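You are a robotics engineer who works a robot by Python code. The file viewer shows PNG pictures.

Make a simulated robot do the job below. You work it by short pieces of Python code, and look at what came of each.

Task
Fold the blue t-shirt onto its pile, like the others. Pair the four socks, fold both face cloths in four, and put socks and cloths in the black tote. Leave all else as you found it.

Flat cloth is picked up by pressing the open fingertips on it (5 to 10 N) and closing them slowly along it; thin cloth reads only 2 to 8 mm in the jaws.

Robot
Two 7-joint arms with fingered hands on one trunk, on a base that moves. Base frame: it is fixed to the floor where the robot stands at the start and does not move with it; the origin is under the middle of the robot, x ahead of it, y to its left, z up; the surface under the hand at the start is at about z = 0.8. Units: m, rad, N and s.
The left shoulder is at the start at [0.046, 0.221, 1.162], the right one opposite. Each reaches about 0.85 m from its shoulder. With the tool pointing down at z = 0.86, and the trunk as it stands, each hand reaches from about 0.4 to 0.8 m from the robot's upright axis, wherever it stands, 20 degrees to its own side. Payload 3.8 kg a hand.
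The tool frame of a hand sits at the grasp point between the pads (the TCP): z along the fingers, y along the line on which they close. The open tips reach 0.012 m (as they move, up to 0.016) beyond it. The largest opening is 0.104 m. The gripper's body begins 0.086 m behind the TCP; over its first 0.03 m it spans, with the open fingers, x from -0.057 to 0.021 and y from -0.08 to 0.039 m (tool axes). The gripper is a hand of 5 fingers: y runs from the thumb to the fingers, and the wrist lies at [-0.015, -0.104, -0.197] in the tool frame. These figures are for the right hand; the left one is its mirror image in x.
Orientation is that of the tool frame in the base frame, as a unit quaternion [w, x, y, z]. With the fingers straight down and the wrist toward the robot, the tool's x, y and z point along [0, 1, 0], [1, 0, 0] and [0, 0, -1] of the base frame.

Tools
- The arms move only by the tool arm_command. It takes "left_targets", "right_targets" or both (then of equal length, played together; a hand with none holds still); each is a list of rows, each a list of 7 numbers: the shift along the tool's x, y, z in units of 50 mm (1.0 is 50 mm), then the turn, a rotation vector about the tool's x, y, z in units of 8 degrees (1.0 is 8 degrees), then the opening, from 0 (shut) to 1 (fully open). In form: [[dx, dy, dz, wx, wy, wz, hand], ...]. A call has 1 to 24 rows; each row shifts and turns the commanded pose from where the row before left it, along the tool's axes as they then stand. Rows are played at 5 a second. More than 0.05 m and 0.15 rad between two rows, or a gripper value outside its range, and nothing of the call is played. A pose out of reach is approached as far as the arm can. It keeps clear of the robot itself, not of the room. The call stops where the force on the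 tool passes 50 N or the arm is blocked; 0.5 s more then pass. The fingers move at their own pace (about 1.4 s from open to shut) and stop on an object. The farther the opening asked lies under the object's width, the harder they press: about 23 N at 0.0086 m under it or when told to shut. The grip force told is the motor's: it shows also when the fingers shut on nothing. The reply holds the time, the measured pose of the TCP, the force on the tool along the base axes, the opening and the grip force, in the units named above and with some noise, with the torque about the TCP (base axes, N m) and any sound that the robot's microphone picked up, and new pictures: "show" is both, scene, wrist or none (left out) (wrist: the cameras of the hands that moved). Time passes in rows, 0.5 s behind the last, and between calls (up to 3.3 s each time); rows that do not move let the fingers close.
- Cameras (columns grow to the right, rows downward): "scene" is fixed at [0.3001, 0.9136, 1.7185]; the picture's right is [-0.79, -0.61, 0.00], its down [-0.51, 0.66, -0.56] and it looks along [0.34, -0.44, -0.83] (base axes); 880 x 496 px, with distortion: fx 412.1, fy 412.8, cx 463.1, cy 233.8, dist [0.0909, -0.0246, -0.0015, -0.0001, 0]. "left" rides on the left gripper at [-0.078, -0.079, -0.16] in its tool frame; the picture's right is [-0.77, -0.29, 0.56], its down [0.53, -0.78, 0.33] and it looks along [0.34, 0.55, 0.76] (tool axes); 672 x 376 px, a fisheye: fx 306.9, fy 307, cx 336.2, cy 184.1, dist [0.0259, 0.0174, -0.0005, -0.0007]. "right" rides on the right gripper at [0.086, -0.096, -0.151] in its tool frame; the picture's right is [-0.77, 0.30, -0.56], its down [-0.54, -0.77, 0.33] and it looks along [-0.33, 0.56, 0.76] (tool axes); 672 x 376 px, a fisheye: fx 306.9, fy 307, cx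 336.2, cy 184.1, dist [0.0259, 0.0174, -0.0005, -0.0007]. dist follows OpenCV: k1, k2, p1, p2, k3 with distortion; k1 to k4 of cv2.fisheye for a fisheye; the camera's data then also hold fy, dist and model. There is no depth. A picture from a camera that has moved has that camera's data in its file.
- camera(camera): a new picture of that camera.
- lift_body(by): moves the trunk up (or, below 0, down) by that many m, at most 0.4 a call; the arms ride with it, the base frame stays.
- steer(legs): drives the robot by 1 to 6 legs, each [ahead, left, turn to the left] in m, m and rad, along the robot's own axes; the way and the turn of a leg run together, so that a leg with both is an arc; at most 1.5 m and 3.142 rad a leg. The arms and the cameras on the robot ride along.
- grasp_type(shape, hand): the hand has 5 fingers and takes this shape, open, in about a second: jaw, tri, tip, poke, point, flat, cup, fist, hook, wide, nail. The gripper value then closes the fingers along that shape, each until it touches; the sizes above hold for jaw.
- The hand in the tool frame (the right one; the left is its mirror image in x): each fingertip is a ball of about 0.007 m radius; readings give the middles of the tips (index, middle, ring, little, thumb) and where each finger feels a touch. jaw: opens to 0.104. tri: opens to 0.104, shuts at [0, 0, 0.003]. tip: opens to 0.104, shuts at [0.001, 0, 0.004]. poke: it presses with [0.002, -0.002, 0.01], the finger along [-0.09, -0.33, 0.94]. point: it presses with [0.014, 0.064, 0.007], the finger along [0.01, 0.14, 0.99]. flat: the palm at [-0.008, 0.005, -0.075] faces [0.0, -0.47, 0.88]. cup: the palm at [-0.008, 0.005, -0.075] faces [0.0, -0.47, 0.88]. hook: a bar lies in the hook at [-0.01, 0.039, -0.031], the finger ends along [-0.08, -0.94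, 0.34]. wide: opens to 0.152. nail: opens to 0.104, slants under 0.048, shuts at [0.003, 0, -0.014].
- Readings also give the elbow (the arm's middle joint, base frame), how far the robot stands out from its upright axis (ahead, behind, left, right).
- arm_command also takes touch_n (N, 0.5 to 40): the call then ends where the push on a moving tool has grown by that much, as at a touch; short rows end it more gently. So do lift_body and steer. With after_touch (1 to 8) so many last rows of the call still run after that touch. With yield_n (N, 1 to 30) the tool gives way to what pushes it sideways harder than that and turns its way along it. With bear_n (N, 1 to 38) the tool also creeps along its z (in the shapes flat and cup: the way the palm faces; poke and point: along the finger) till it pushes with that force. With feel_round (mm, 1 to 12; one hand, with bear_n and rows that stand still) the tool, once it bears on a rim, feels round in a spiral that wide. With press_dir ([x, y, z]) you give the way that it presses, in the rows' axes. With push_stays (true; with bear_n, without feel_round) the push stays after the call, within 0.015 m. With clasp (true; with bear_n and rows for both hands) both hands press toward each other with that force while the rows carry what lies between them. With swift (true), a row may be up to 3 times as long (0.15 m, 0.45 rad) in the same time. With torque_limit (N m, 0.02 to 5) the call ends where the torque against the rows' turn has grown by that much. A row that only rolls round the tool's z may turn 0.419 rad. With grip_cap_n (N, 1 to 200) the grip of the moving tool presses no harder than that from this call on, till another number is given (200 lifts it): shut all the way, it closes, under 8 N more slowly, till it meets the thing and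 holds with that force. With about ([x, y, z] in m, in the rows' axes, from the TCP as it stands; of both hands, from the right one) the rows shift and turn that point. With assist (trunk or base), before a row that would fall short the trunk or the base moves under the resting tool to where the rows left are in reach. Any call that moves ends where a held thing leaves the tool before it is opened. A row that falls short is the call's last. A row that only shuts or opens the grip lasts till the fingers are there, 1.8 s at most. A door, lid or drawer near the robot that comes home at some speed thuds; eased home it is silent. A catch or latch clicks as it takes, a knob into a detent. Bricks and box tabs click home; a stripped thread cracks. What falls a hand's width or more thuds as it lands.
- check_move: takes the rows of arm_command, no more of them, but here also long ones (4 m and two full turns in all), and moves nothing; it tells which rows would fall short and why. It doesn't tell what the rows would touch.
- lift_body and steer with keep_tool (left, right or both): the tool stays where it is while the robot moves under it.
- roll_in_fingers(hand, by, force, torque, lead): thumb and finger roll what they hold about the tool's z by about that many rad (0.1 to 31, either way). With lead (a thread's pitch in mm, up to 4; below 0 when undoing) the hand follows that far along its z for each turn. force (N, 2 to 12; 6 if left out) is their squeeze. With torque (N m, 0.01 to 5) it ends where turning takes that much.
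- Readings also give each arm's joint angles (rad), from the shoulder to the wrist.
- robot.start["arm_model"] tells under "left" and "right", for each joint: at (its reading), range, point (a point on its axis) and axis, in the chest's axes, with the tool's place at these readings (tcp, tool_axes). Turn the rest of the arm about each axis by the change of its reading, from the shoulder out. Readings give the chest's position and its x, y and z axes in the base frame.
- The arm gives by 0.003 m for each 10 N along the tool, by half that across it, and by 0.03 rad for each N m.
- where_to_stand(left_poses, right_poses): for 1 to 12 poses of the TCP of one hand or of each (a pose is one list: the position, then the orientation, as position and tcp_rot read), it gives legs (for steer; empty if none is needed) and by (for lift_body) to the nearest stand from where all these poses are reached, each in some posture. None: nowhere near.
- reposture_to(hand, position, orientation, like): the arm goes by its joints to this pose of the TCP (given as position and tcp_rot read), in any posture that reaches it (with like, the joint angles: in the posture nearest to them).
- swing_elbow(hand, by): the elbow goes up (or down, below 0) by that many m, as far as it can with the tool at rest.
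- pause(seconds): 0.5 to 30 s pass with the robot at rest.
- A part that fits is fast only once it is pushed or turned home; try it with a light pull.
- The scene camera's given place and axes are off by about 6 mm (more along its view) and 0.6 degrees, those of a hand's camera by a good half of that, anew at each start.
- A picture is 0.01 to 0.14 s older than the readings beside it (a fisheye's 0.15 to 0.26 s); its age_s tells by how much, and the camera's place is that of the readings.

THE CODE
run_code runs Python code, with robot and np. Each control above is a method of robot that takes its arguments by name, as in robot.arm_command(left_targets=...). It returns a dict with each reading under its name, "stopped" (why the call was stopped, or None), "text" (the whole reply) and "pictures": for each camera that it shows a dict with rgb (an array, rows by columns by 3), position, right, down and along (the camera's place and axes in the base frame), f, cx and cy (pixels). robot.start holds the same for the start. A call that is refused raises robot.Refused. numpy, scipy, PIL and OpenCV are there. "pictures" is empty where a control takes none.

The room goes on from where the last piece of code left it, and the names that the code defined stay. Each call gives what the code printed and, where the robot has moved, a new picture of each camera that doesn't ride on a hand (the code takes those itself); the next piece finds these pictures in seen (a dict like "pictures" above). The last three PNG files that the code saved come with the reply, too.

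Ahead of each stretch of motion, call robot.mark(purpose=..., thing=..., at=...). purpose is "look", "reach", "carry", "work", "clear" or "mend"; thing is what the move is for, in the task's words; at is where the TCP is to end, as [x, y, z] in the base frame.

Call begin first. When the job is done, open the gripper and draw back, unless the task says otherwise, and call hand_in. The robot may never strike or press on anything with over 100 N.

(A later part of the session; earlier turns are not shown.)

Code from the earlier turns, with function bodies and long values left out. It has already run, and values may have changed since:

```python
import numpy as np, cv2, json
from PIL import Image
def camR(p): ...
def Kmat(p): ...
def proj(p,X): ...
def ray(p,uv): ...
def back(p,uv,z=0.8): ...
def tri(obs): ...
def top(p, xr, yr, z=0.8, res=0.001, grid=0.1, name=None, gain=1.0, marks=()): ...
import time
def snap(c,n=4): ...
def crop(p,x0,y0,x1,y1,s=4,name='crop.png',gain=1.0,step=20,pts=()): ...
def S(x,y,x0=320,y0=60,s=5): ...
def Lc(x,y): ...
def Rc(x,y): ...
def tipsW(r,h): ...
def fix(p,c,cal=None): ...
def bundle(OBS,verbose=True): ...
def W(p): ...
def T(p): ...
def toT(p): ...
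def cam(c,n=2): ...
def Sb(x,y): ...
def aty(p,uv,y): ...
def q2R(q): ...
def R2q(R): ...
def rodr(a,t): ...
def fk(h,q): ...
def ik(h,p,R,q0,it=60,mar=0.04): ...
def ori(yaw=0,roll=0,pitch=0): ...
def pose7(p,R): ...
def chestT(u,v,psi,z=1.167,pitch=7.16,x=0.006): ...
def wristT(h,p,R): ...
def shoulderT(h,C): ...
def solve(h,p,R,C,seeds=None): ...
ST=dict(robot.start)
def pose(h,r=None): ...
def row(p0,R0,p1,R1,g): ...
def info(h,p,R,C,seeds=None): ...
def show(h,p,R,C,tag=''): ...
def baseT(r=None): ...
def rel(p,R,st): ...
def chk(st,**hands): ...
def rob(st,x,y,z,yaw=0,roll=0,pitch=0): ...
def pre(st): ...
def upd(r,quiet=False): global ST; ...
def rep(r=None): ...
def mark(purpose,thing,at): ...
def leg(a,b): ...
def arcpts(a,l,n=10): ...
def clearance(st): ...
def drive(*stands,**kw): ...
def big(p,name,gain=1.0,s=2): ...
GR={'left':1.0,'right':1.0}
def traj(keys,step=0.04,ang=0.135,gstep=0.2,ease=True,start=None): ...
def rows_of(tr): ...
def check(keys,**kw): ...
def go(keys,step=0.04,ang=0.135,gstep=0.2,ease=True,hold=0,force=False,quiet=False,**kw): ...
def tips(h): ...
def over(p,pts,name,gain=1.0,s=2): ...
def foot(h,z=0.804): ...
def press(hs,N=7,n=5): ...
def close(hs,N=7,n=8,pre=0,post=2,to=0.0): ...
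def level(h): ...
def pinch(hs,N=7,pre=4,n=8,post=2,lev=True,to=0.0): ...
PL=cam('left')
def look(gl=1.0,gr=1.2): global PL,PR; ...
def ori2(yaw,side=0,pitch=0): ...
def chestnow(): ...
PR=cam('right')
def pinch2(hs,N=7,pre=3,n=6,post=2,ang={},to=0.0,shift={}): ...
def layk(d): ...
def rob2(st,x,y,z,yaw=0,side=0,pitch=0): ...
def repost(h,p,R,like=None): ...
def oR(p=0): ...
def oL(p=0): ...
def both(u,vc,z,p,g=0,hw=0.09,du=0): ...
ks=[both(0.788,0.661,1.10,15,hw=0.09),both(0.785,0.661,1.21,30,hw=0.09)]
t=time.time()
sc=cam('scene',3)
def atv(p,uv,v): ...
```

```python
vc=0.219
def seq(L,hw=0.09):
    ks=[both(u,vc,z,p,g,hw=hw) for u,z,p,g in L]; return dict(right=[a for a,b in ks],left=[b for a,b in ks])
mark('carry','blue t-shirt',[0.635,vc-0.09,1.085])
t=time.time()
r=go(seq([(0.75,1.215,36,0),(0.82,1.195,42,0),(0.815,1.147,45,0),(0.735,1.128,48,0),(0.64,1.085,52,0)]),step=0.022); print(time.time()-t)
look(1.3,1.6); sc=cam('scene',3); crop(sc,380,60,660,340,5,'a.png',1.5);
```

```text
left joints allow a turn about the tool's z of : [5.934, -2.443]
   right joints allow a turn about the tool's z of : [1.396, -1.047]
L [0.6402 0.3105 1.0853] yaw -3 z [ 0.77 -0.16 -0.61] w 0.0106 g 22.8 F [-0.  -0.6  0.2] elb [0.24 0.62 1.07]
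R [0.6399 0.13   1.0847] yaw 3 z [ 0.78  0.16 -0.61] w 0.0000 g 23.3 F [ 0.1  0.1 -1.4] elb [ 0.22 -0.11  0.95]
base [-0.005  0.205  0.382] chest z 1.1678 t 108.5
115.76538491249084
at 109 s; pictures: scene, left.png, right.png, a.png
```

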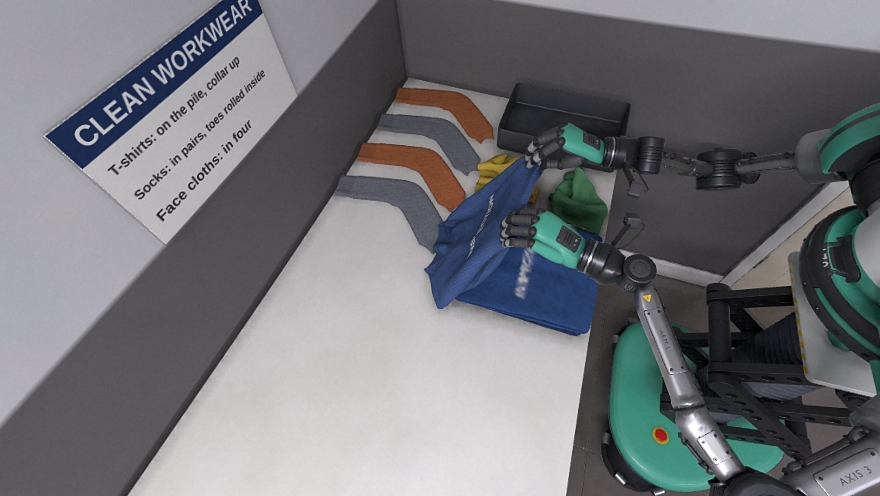

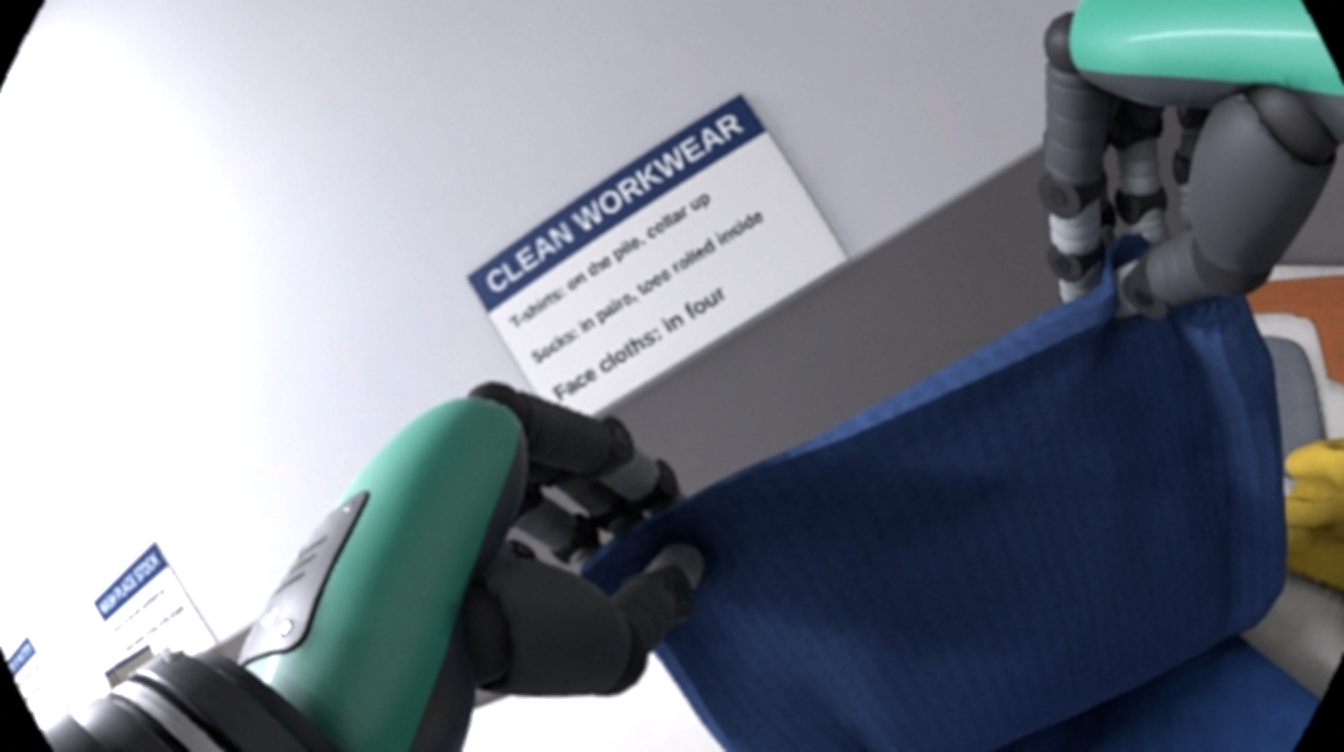

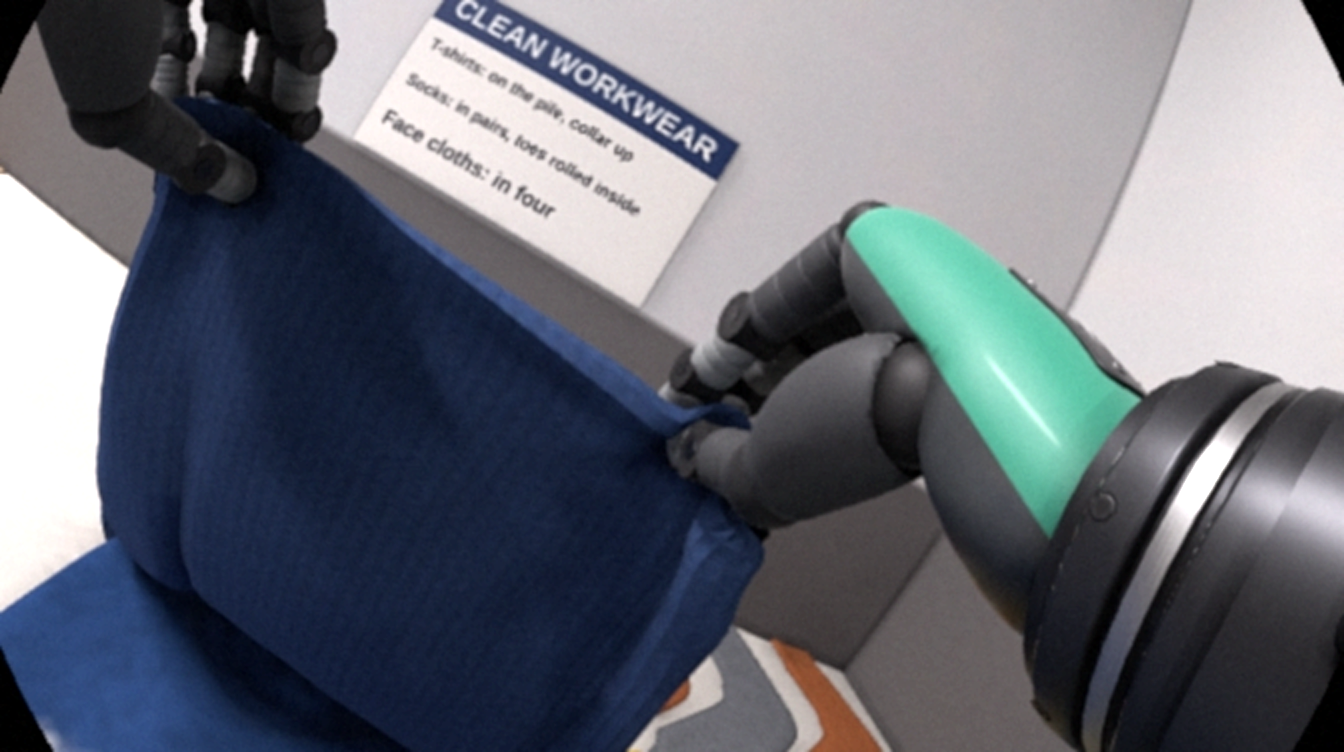

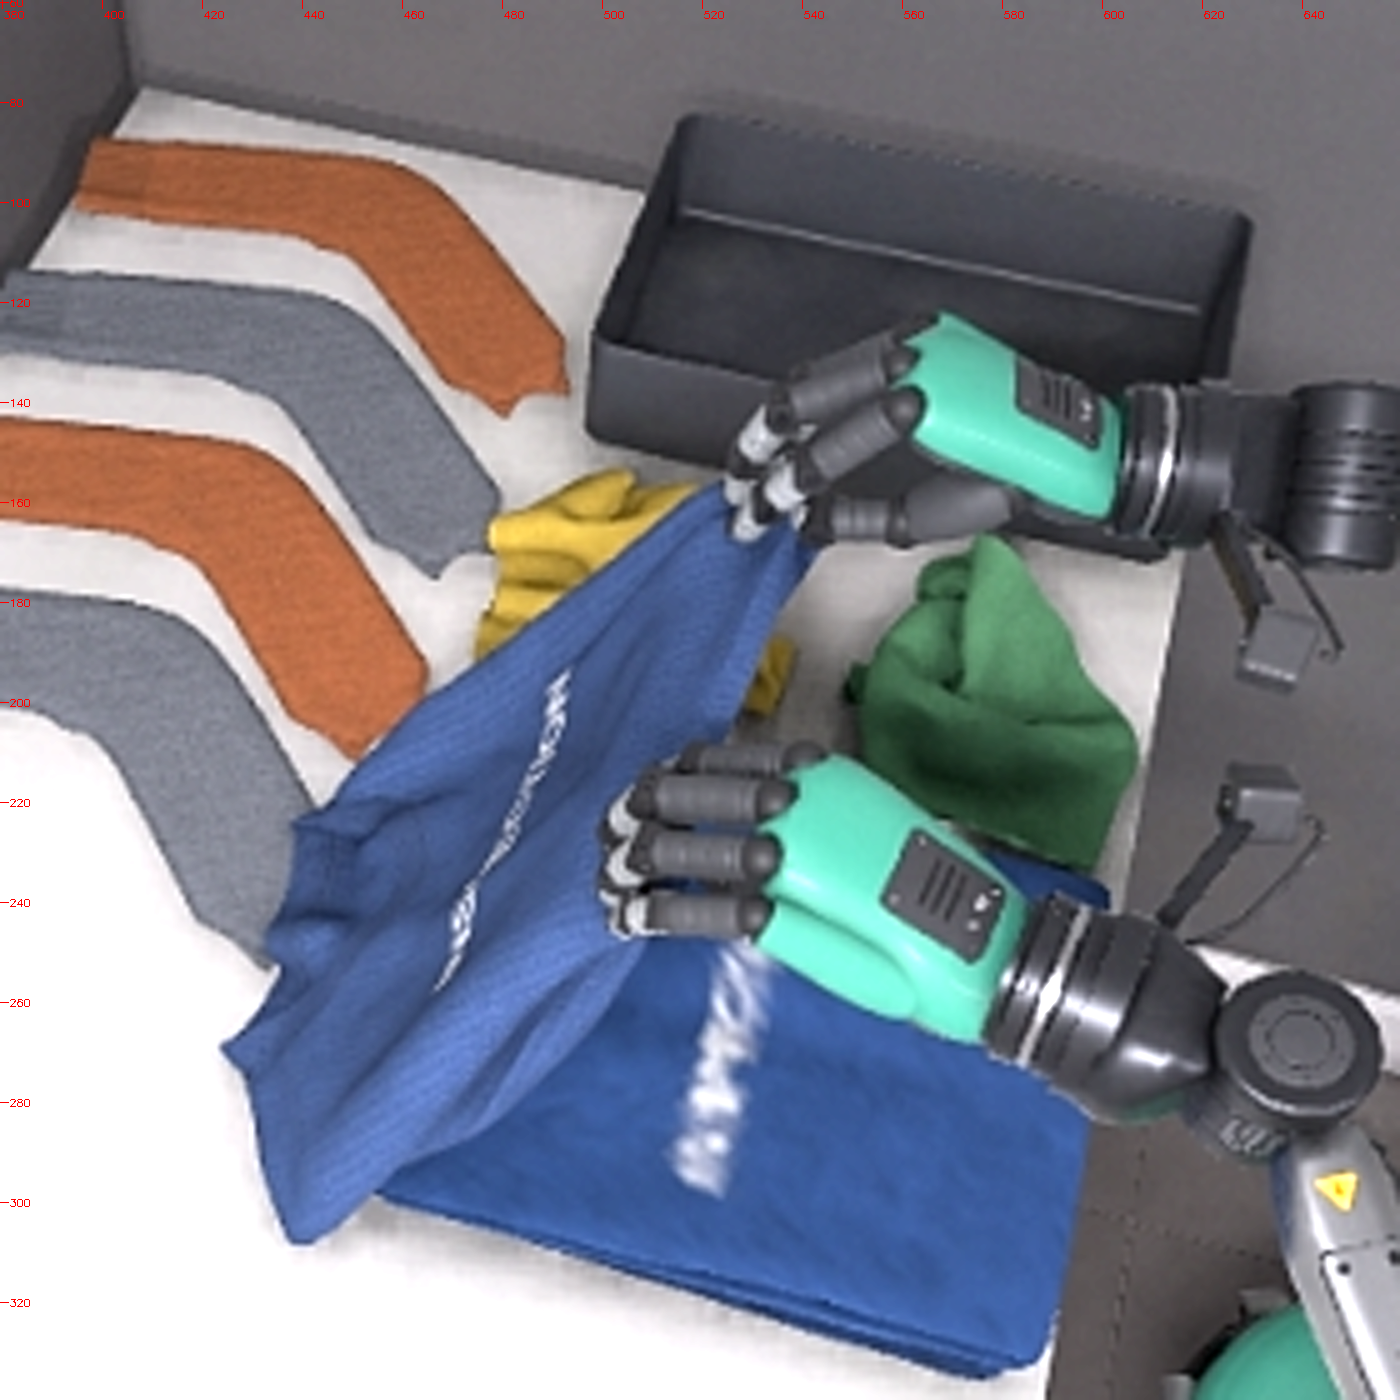

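```python
vc=0.215
mark('carry','blue t-shirt',[0.468,vc-0.09,0.882])
t=time.time()
r=go(seq([(0.56,1.015,56,0),(0.505,0.94,60,0),(0.468,0.884,64,0)]),step=0.022); print(time.time()-t)
look(1.3,1.6); sc=cam('scene',3); crop(sc,400,140,660,360,5,'a.png',1.5);
top(sc,(0.35,0.95),(-0.05,0.5),z=0.85,res=0.0008,name='top.png',gain=1.3,grid=0.05);
```

```text
left joints allow a turn about the tool's z of : [5.236, -2.793]
   right joints allow a turn about the tool's z of : [0.698, -5.236]
L [0.4684 0.3056 0.8837] yaw -4 z [ 0.89 -0.17 -0.43] w 0.0104 g 23.3 F [ 0.5 -0.8  0.9] elb [0.13 0.64 0.98]
R [0.4675 0.1241 0.8849] yaw 3 z [ 0.88  0.17 -0.44] w 0.0000 g 23.2 F [ 0.2  0.2 -1. ] elb [-0.03 -0.1   0.89]
base [-0.005  0.205  0.382] chest z 1.1675 t 112.2
107.05422687530518
at 113 s; pictures: scene, right.png, a.png, top.png
```

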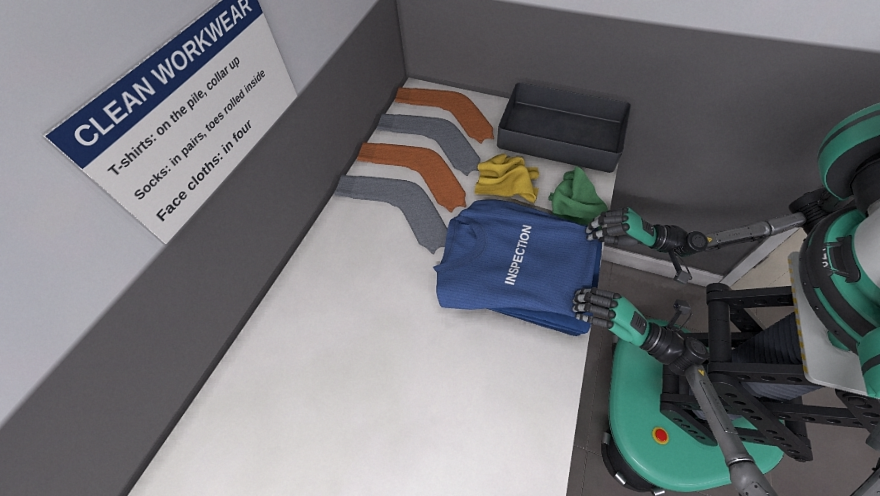

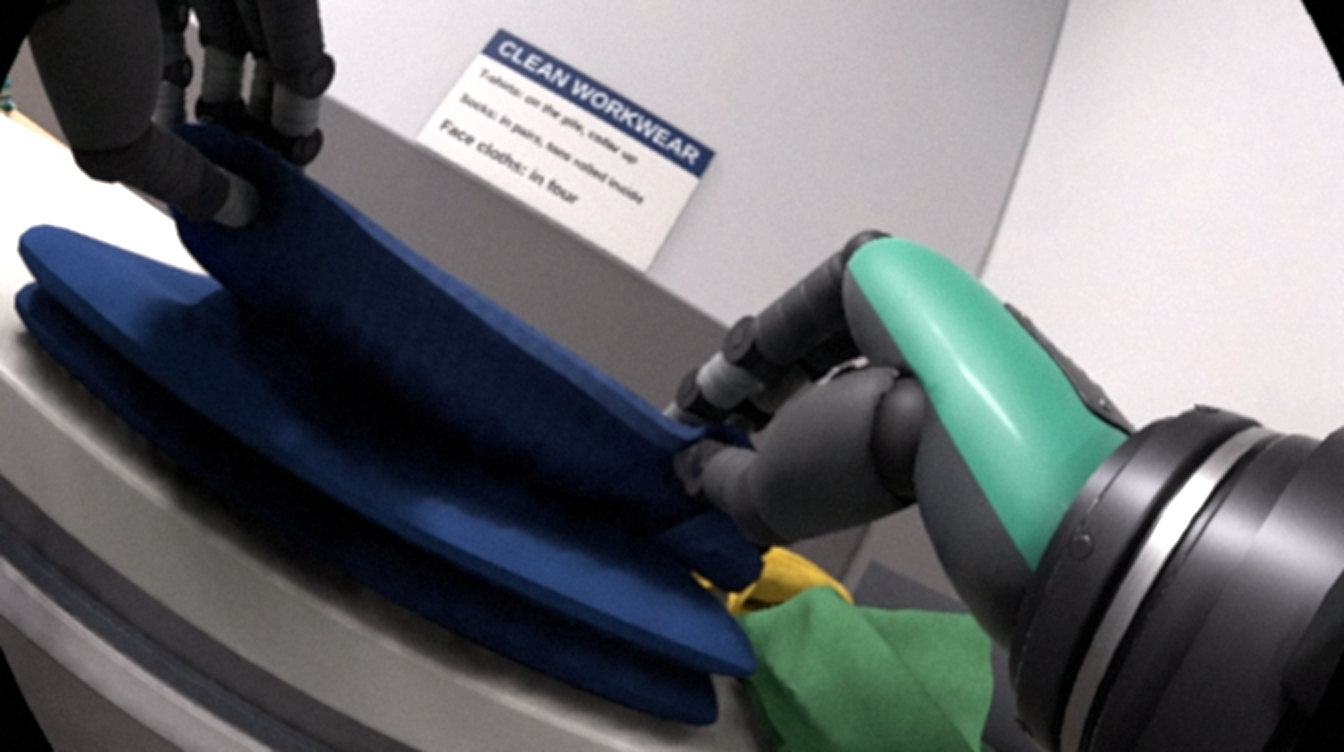

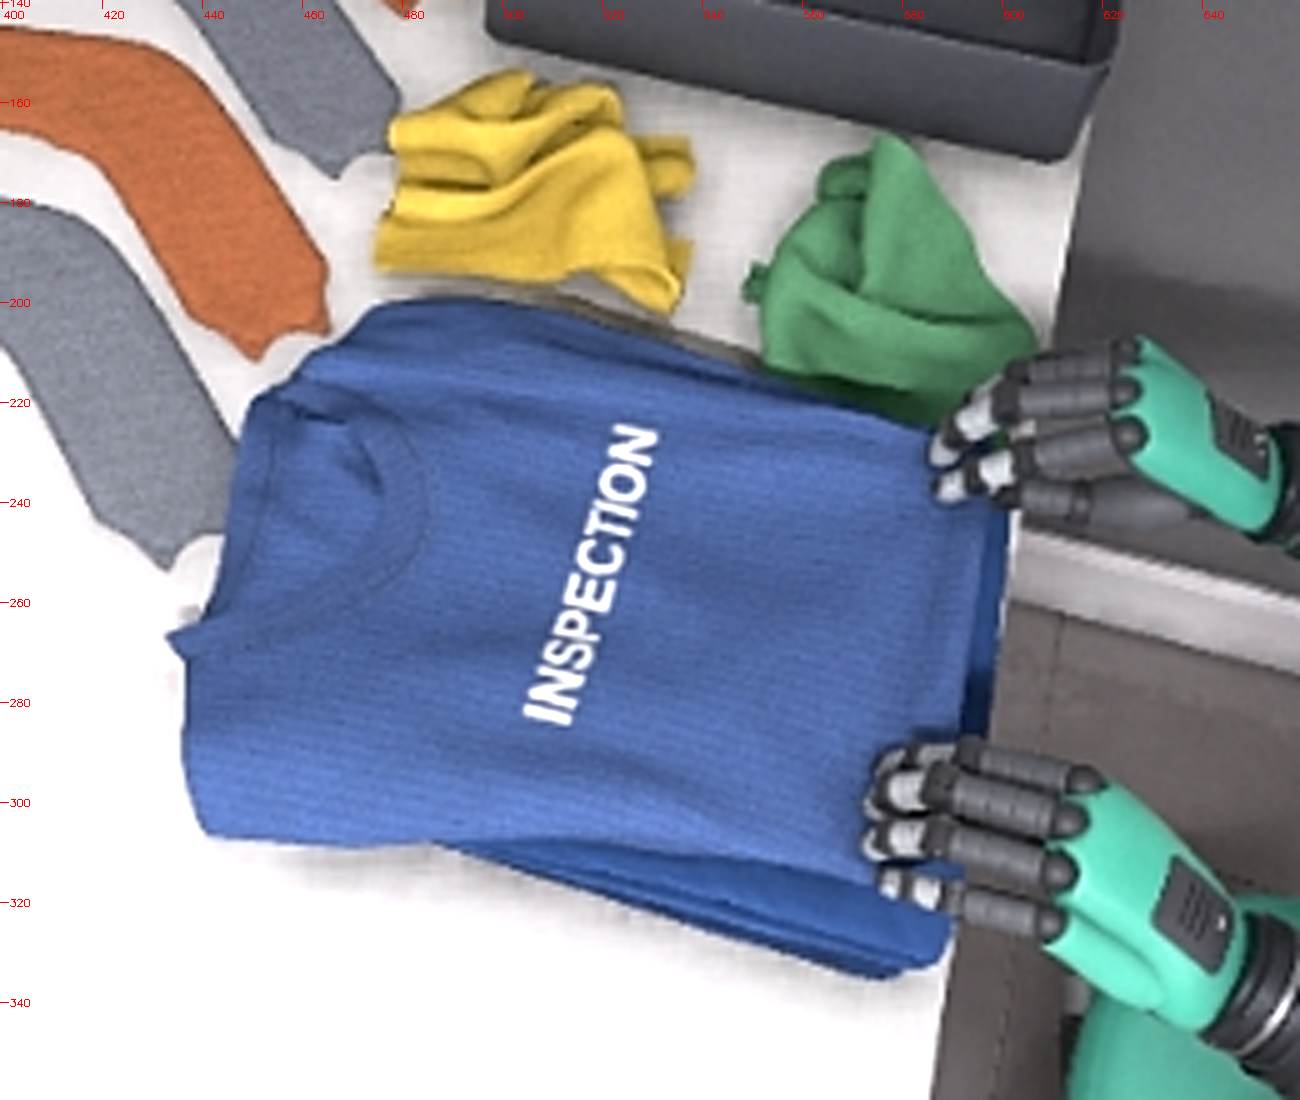

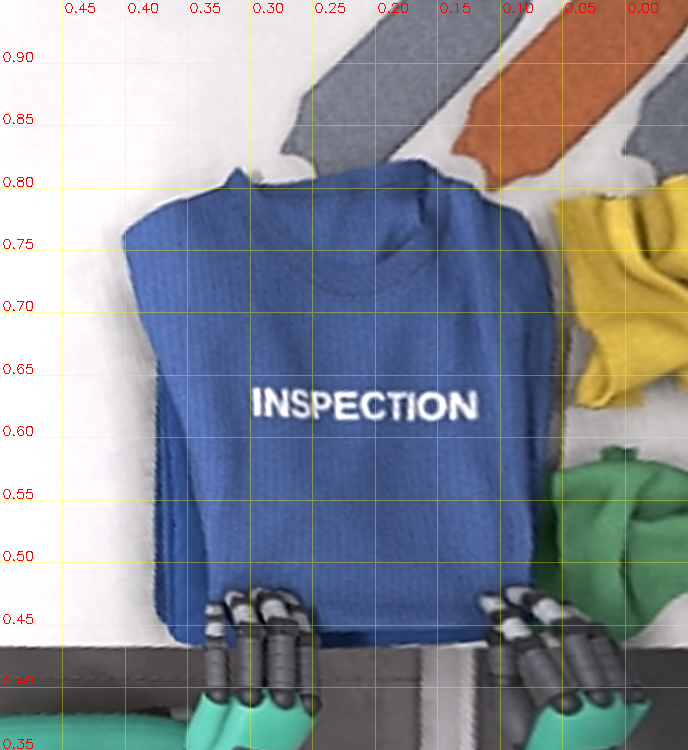

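```python
vc=0.217
mark('carry','blue t-shirt',[0.458,vc-0.09,0.868])
t=time.time()
r=go(seq([(0.458,0.868,68,0)]),step=0.008,quiet=True)
mark('clear','blue t-shirt',[0.40,vc-0.1,0.93])
k=seq([(0.456,0.872,68,0.25),(0.42,0.876,68,0.3),(0.395,0.89,64,0.3),(0.42,0.95,50,0.3)])
r=go(k,step=0.018,gstep=0.09); print(time.time()-t)
look(1.3,1.6); sc=cam('scene',3); crop(sc,400,140,660,360,5,'a.png',1.5);
```

```text
NOT MOVED: 12 left hand would fall short: row 12 (row 12: joint 4 at its end (1 is at the shoulder); short by 0.009 m and 0.017 rad; the last pose is in reach with the trunk moved by 0.05 m; with assist the robot looks for a place from which the rows are in reach)
32.367419481277466
at 114 s; pictures: scene, left.png, right.png, a.png
```

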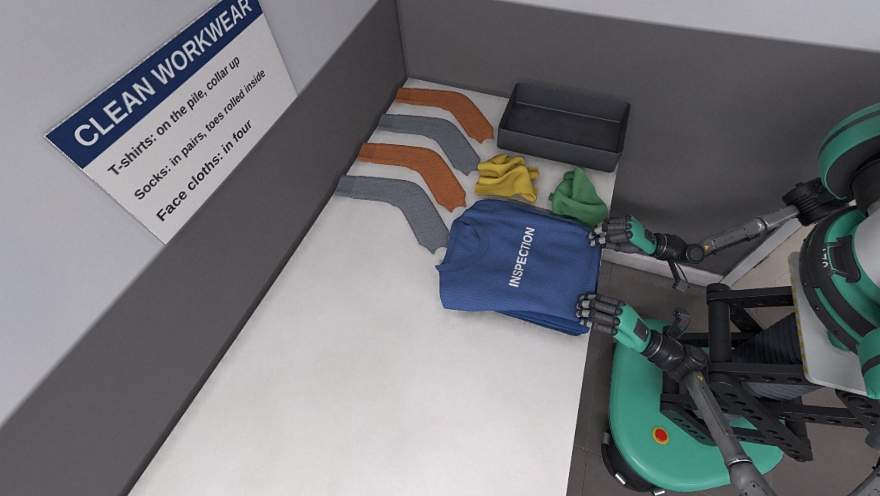

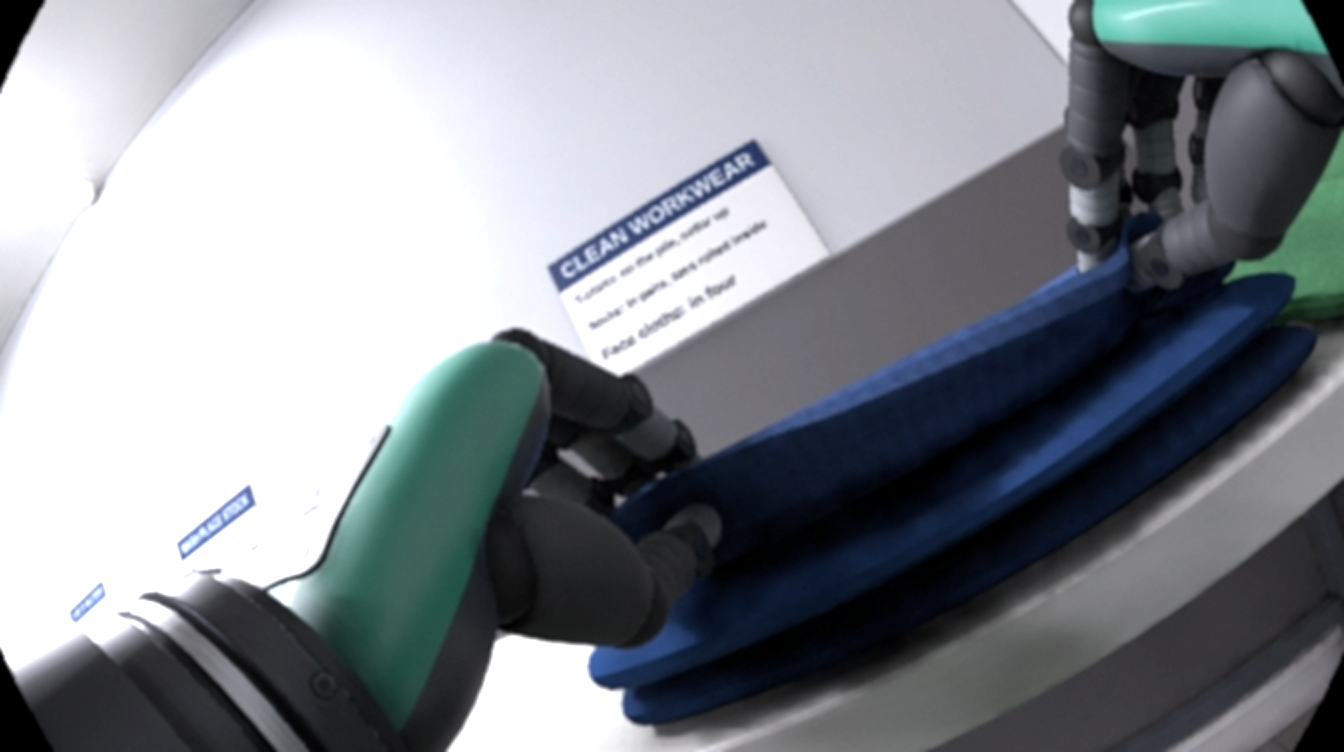

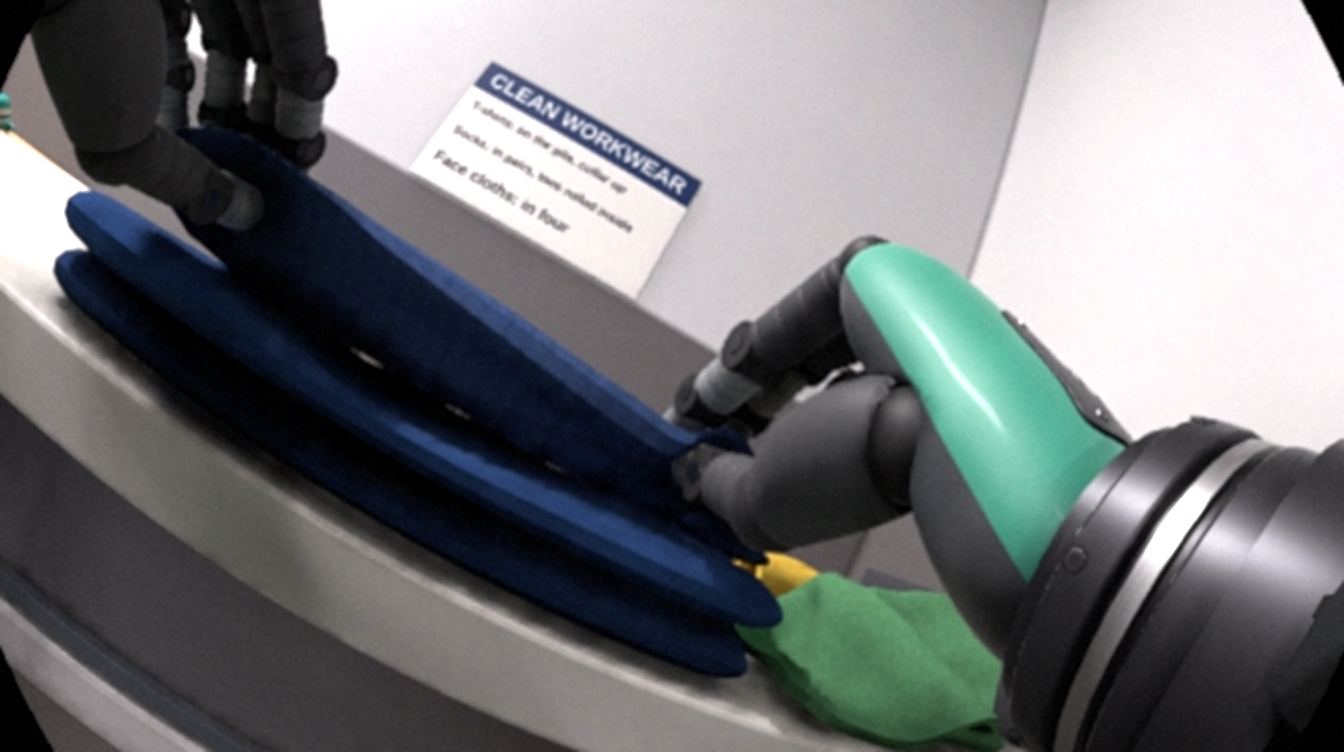

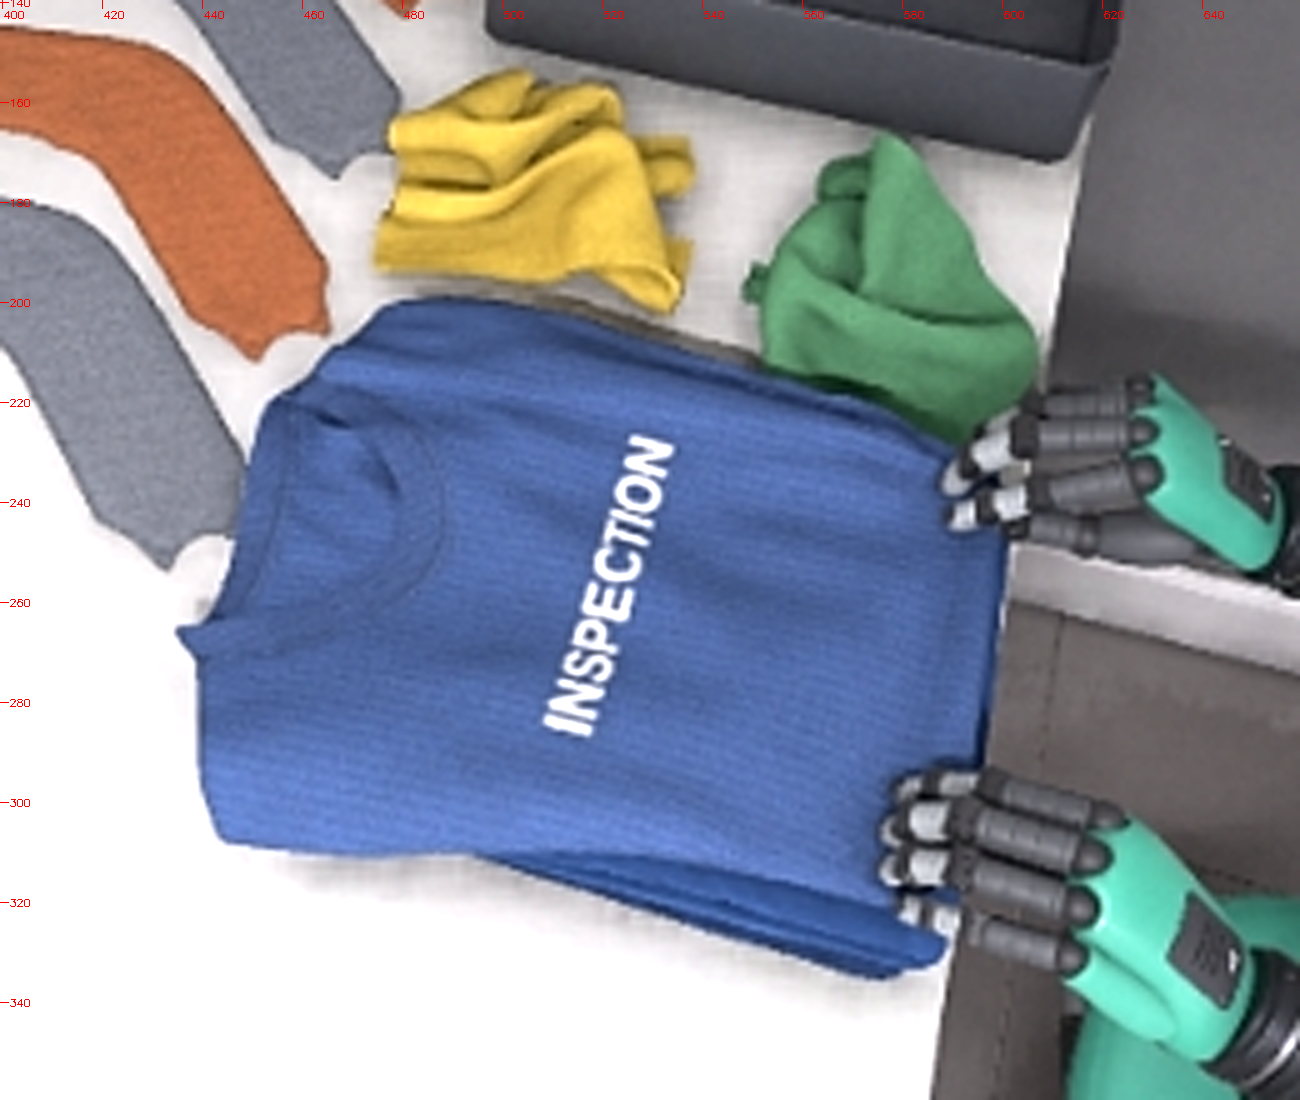

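```python
vc=0.223
mark('clear','blue t-shirt',[0.62,0.06,1.0])
k=seq([(0.457,0.869,68,0.0),(0.456,0.872,68,0.25),(0.422,0.876,68,0.3),(0.405,0.888,66,0.3),(0.46,0.945,52,0.3)])
t=time.time()
r=go(k,step=0.018,gstep=0.09,quiet=True)
if r is not None:
    k=dict(right=[([0.55,0.10,0.985],ori2(3,7,30),0.3),([0.64,0.05,1.0],ori2(3,7,8),0.3)],left=[([0.55,0.345,0.985],ori2(-3,-7,30),0.3),([0.64,0.40,1.0],ori2(-3,-7,8),0.3)])
    r=go(k,step=0.045); print(time.time()-t)
look(1.2,1.5); sc=cam('scene',3); crop(sc,400,140,660,360,5,'a.png',1.5);
```

```text
left joints allow a turn about the tool's z of : [1.745, -2.094]
   right joints allow a turn about the tool's z of : [2.094, -1.745]
L [0.6399 0.4006 0.9994] yaw -3 z [ 0.13 -0.13 -0.98] w 0.0317 g 0.0 F [-0.   0.2 -0.4] elb [0.25 0.63 1.1 ]
R [0.6406 0.0502 1.0011] yaw 3 z [ 0.13  0.13 -0.98] w 0.0322 g 0.1 F [-0.1 -0.1 -0.3] elb [ 0.26 -0.09  0.99]
base [-0.005  0.205  0.382] chest z 1.167 t 119.0
48.459110260009766
at 119 s; pictures: scene, left.png, right.png, a.png
```

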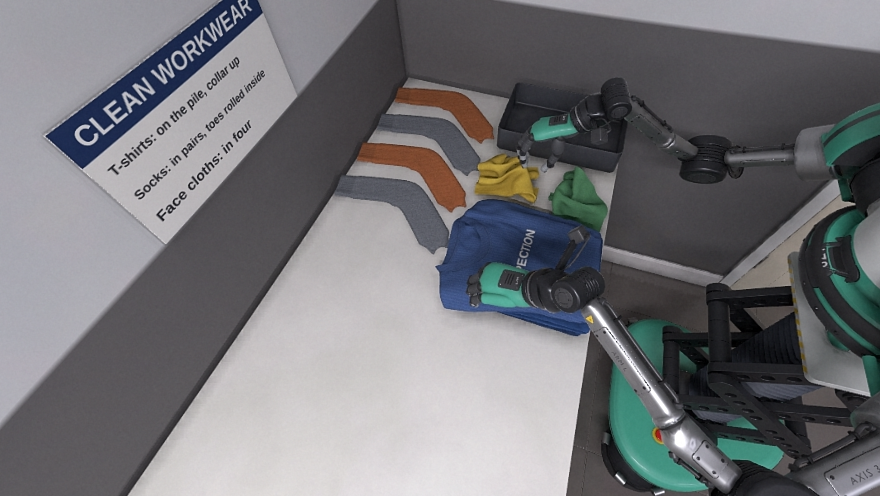

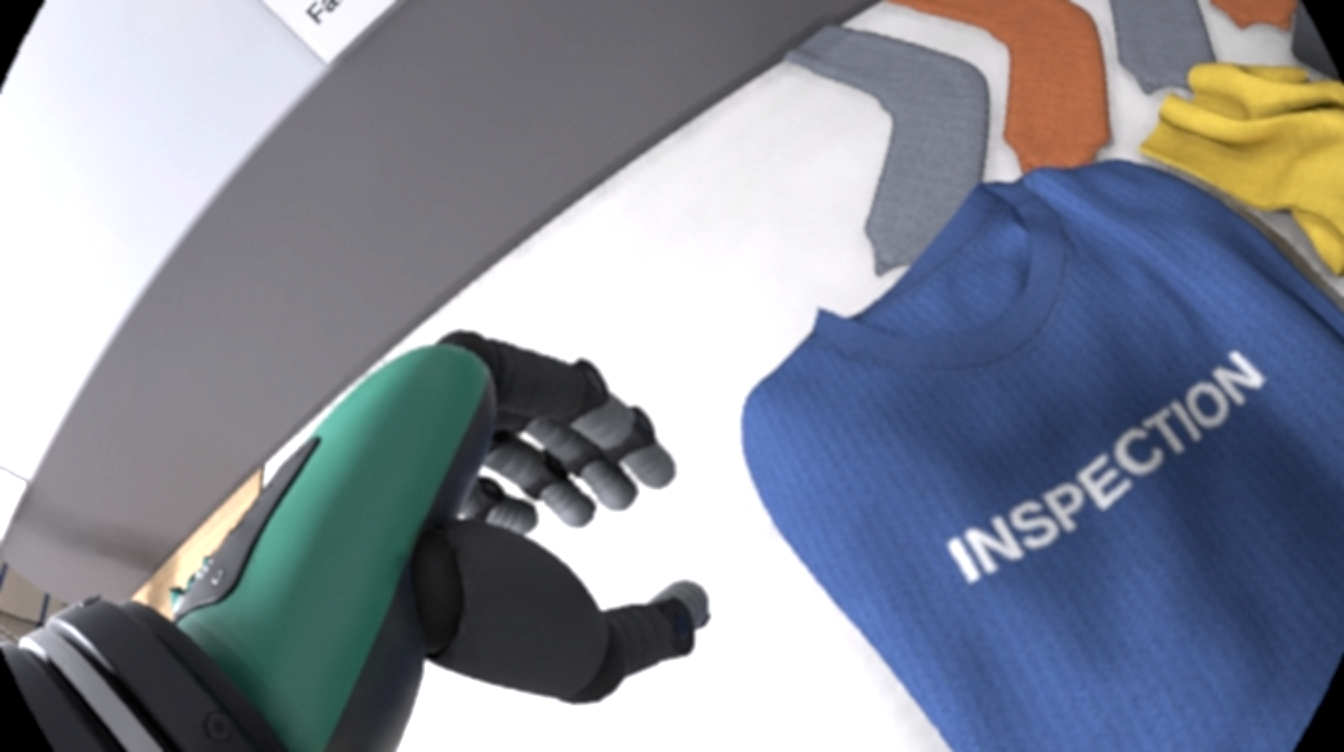

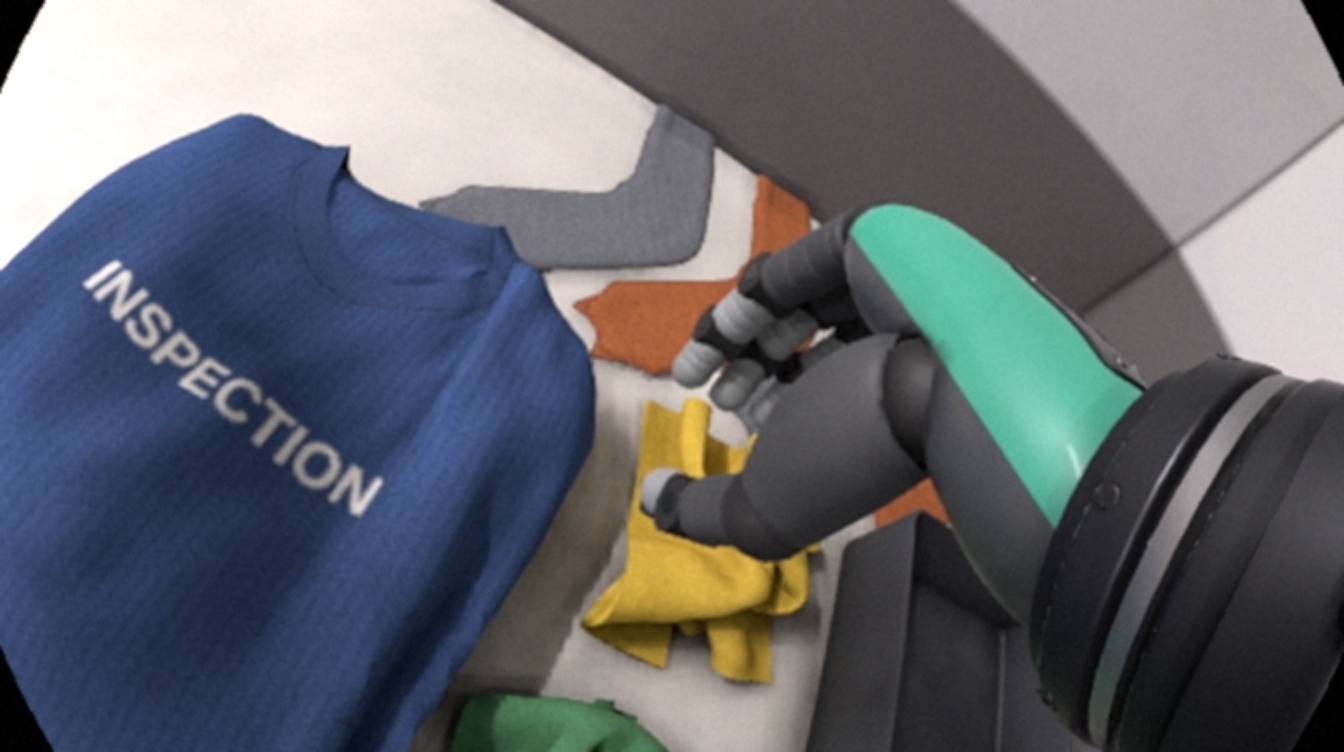

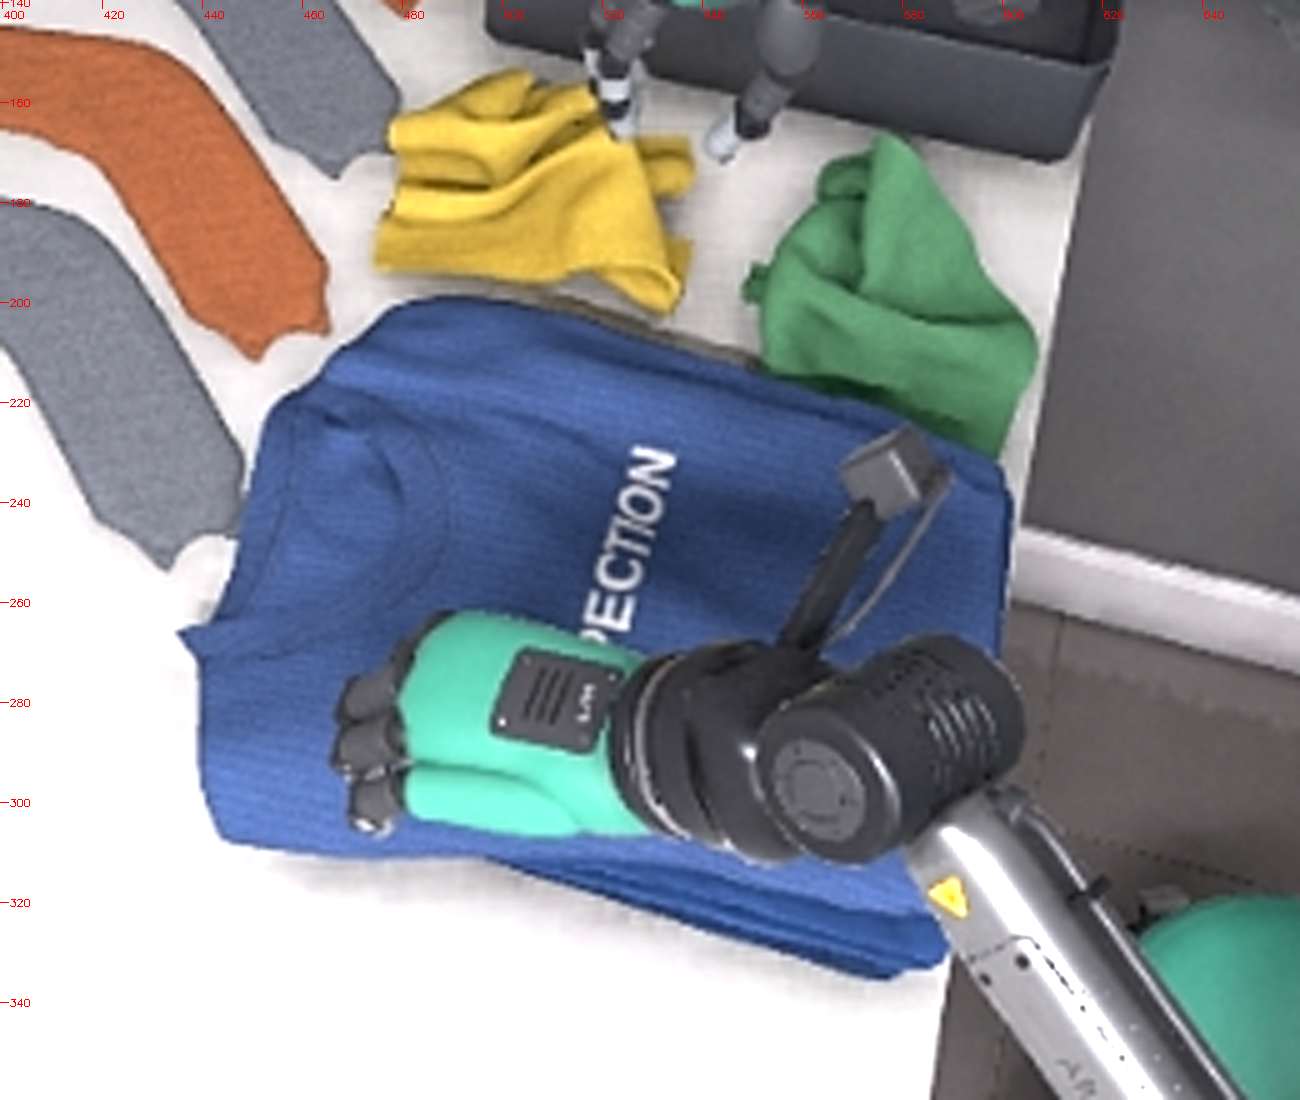

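```python
def Sa(x,y): return S(x,y,400,140,5)
def H(x,y): return (x/2-.5,y/2-.5)
for n,o in dict(neckL=[(sc,Sa(177,632)),(PL,H(819,307)),(PR,H(350,146))],neckR=[(sc,Sa(272,408)),(PL,H(981,183)),(PR,H(502,226))],
    shL=[(sc,Sa(222,840)),(PL,H(745,402)),(PR,H(245,114))],I=[(PL,H(960,560)),(PR,H(102,275))],N=[(sc,Sa(657,452)),(PL,H(1252,366)),(PR,H(372,498))],
    shR=[(sc,Sa(410,300)),(PL,H(1135,162)),(PR,H(592,368))],neckbot=[(sc,Sa(455,510)),(PL,H(1020,345)),(PR,H(352,303))]).items():
    X,e=tri(o); print(n,X.round(3),np.round(e,1))
ims=[top(p,(0.38,0.9),(-0.02,0.48),z=0.862,res=0.001,gain=1.4,grid=0.05) for p in(sc,PL,PR)]
Image.fromarray(np.hstack(ims)).save('top.png')
```

```text
neckL [0.816 0.304 0.841] [1.2 3.8 2.4]
neckR [0.81  0.172 0.861] [0.8 1.9 1.3]
shL [0.776 0.385 0.838] [9.3 6.8 9.4]
I [0.62  0.32  0.868] [0.5 0.4]
N [0.614 0.137 0.857] [0.8 2.1 0.8]
shR [0.765 0.072 0.845] [0.9 2.6 1. ]
neckbot [0.702 0.214 0.857] [ 4.4 13.7  5.2]
at 119 s; pictures: top.png
```

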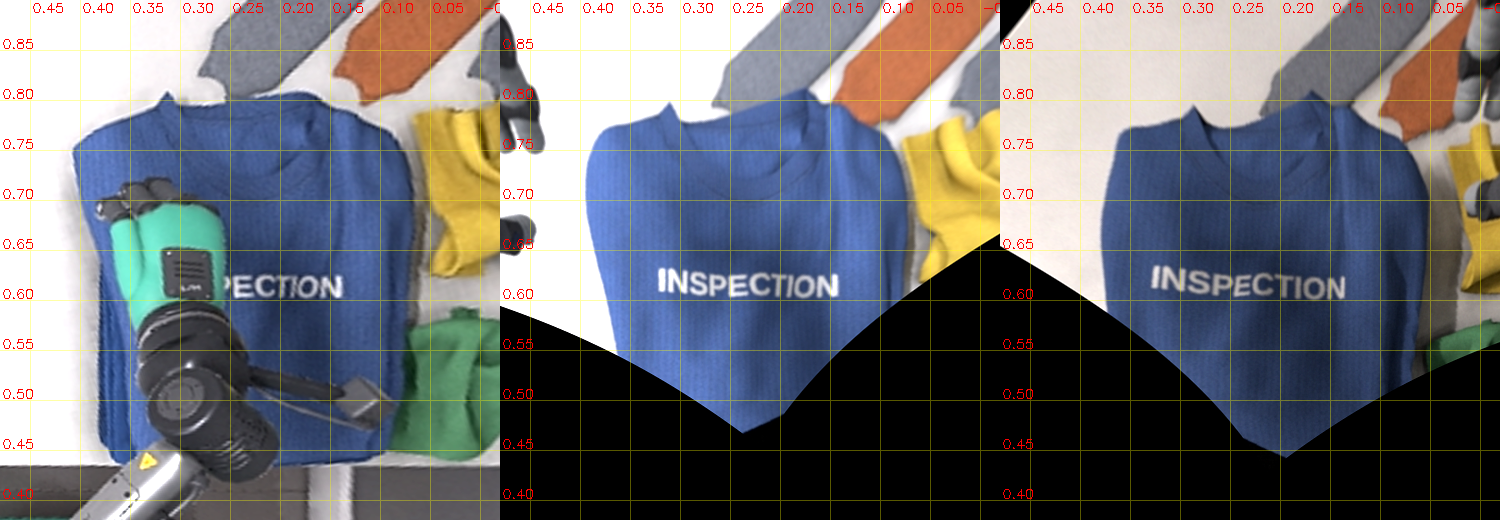

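```python
mark('reach','blue t-shirt',[0.815,0.475,1.0])
t=time.time(); r=drive((0.17,0.28,0))
r=upd(robot.grasp_type(shape='flat',hand='left')); GR['left']=1.0
print(time.time()-t); print(ST['left_fingertips'],ST['left_width'])
look(1.2,1.5)
```

```text
L [0.82   0.4729 0.9989] yaw -4 z [ 0.13 -0.13 -0.98] w 0.0317 g 0.0 F [ 0.   0.3 -0.3] elb [0.43 0.7  1.1 ]
R [0.817  0.1223 1.0005] yaw 2 z [ 0.13  0.13 -0.98] w 0.0322 g 0.0 F [-0.2 -0.2 -0.8] elb [ 0.44 -0.02  0.99]
base [ 0.175  0.285 -0.077] chest z 1.1672 t 121.6
L [0.819  0.4726 0.9995] yaw -3 z [ 0.13 -0.13 -0.98] w 0.0960 g 0.1 F [ 0.   0.4 -0.3] elb [0.43 0.7  1.1 ]
R [0.8161 0.122  1.001 ] yaw 2 z [ 0.13  0.13 -0.98] w 0.0322 g 0.0 F [ 0.1 -0.1 -0.4] elb [ 0.44 -0.02  0.99]
base [ 0.175  0.285 -0.077] chest z 1.1672 t 122.5
5.074144124984741
[[-0.0109, 0.0925, -0.0208], [0.0119, 0.1007, -0.0133], [0.0327, 0.0946, -0.0201], [0.0544, 0.0704, -0.0302], [-0.0454, 0.0547, -0.0447]] 0.096
at 122 s; pictures: scene, left.png, right.png
```

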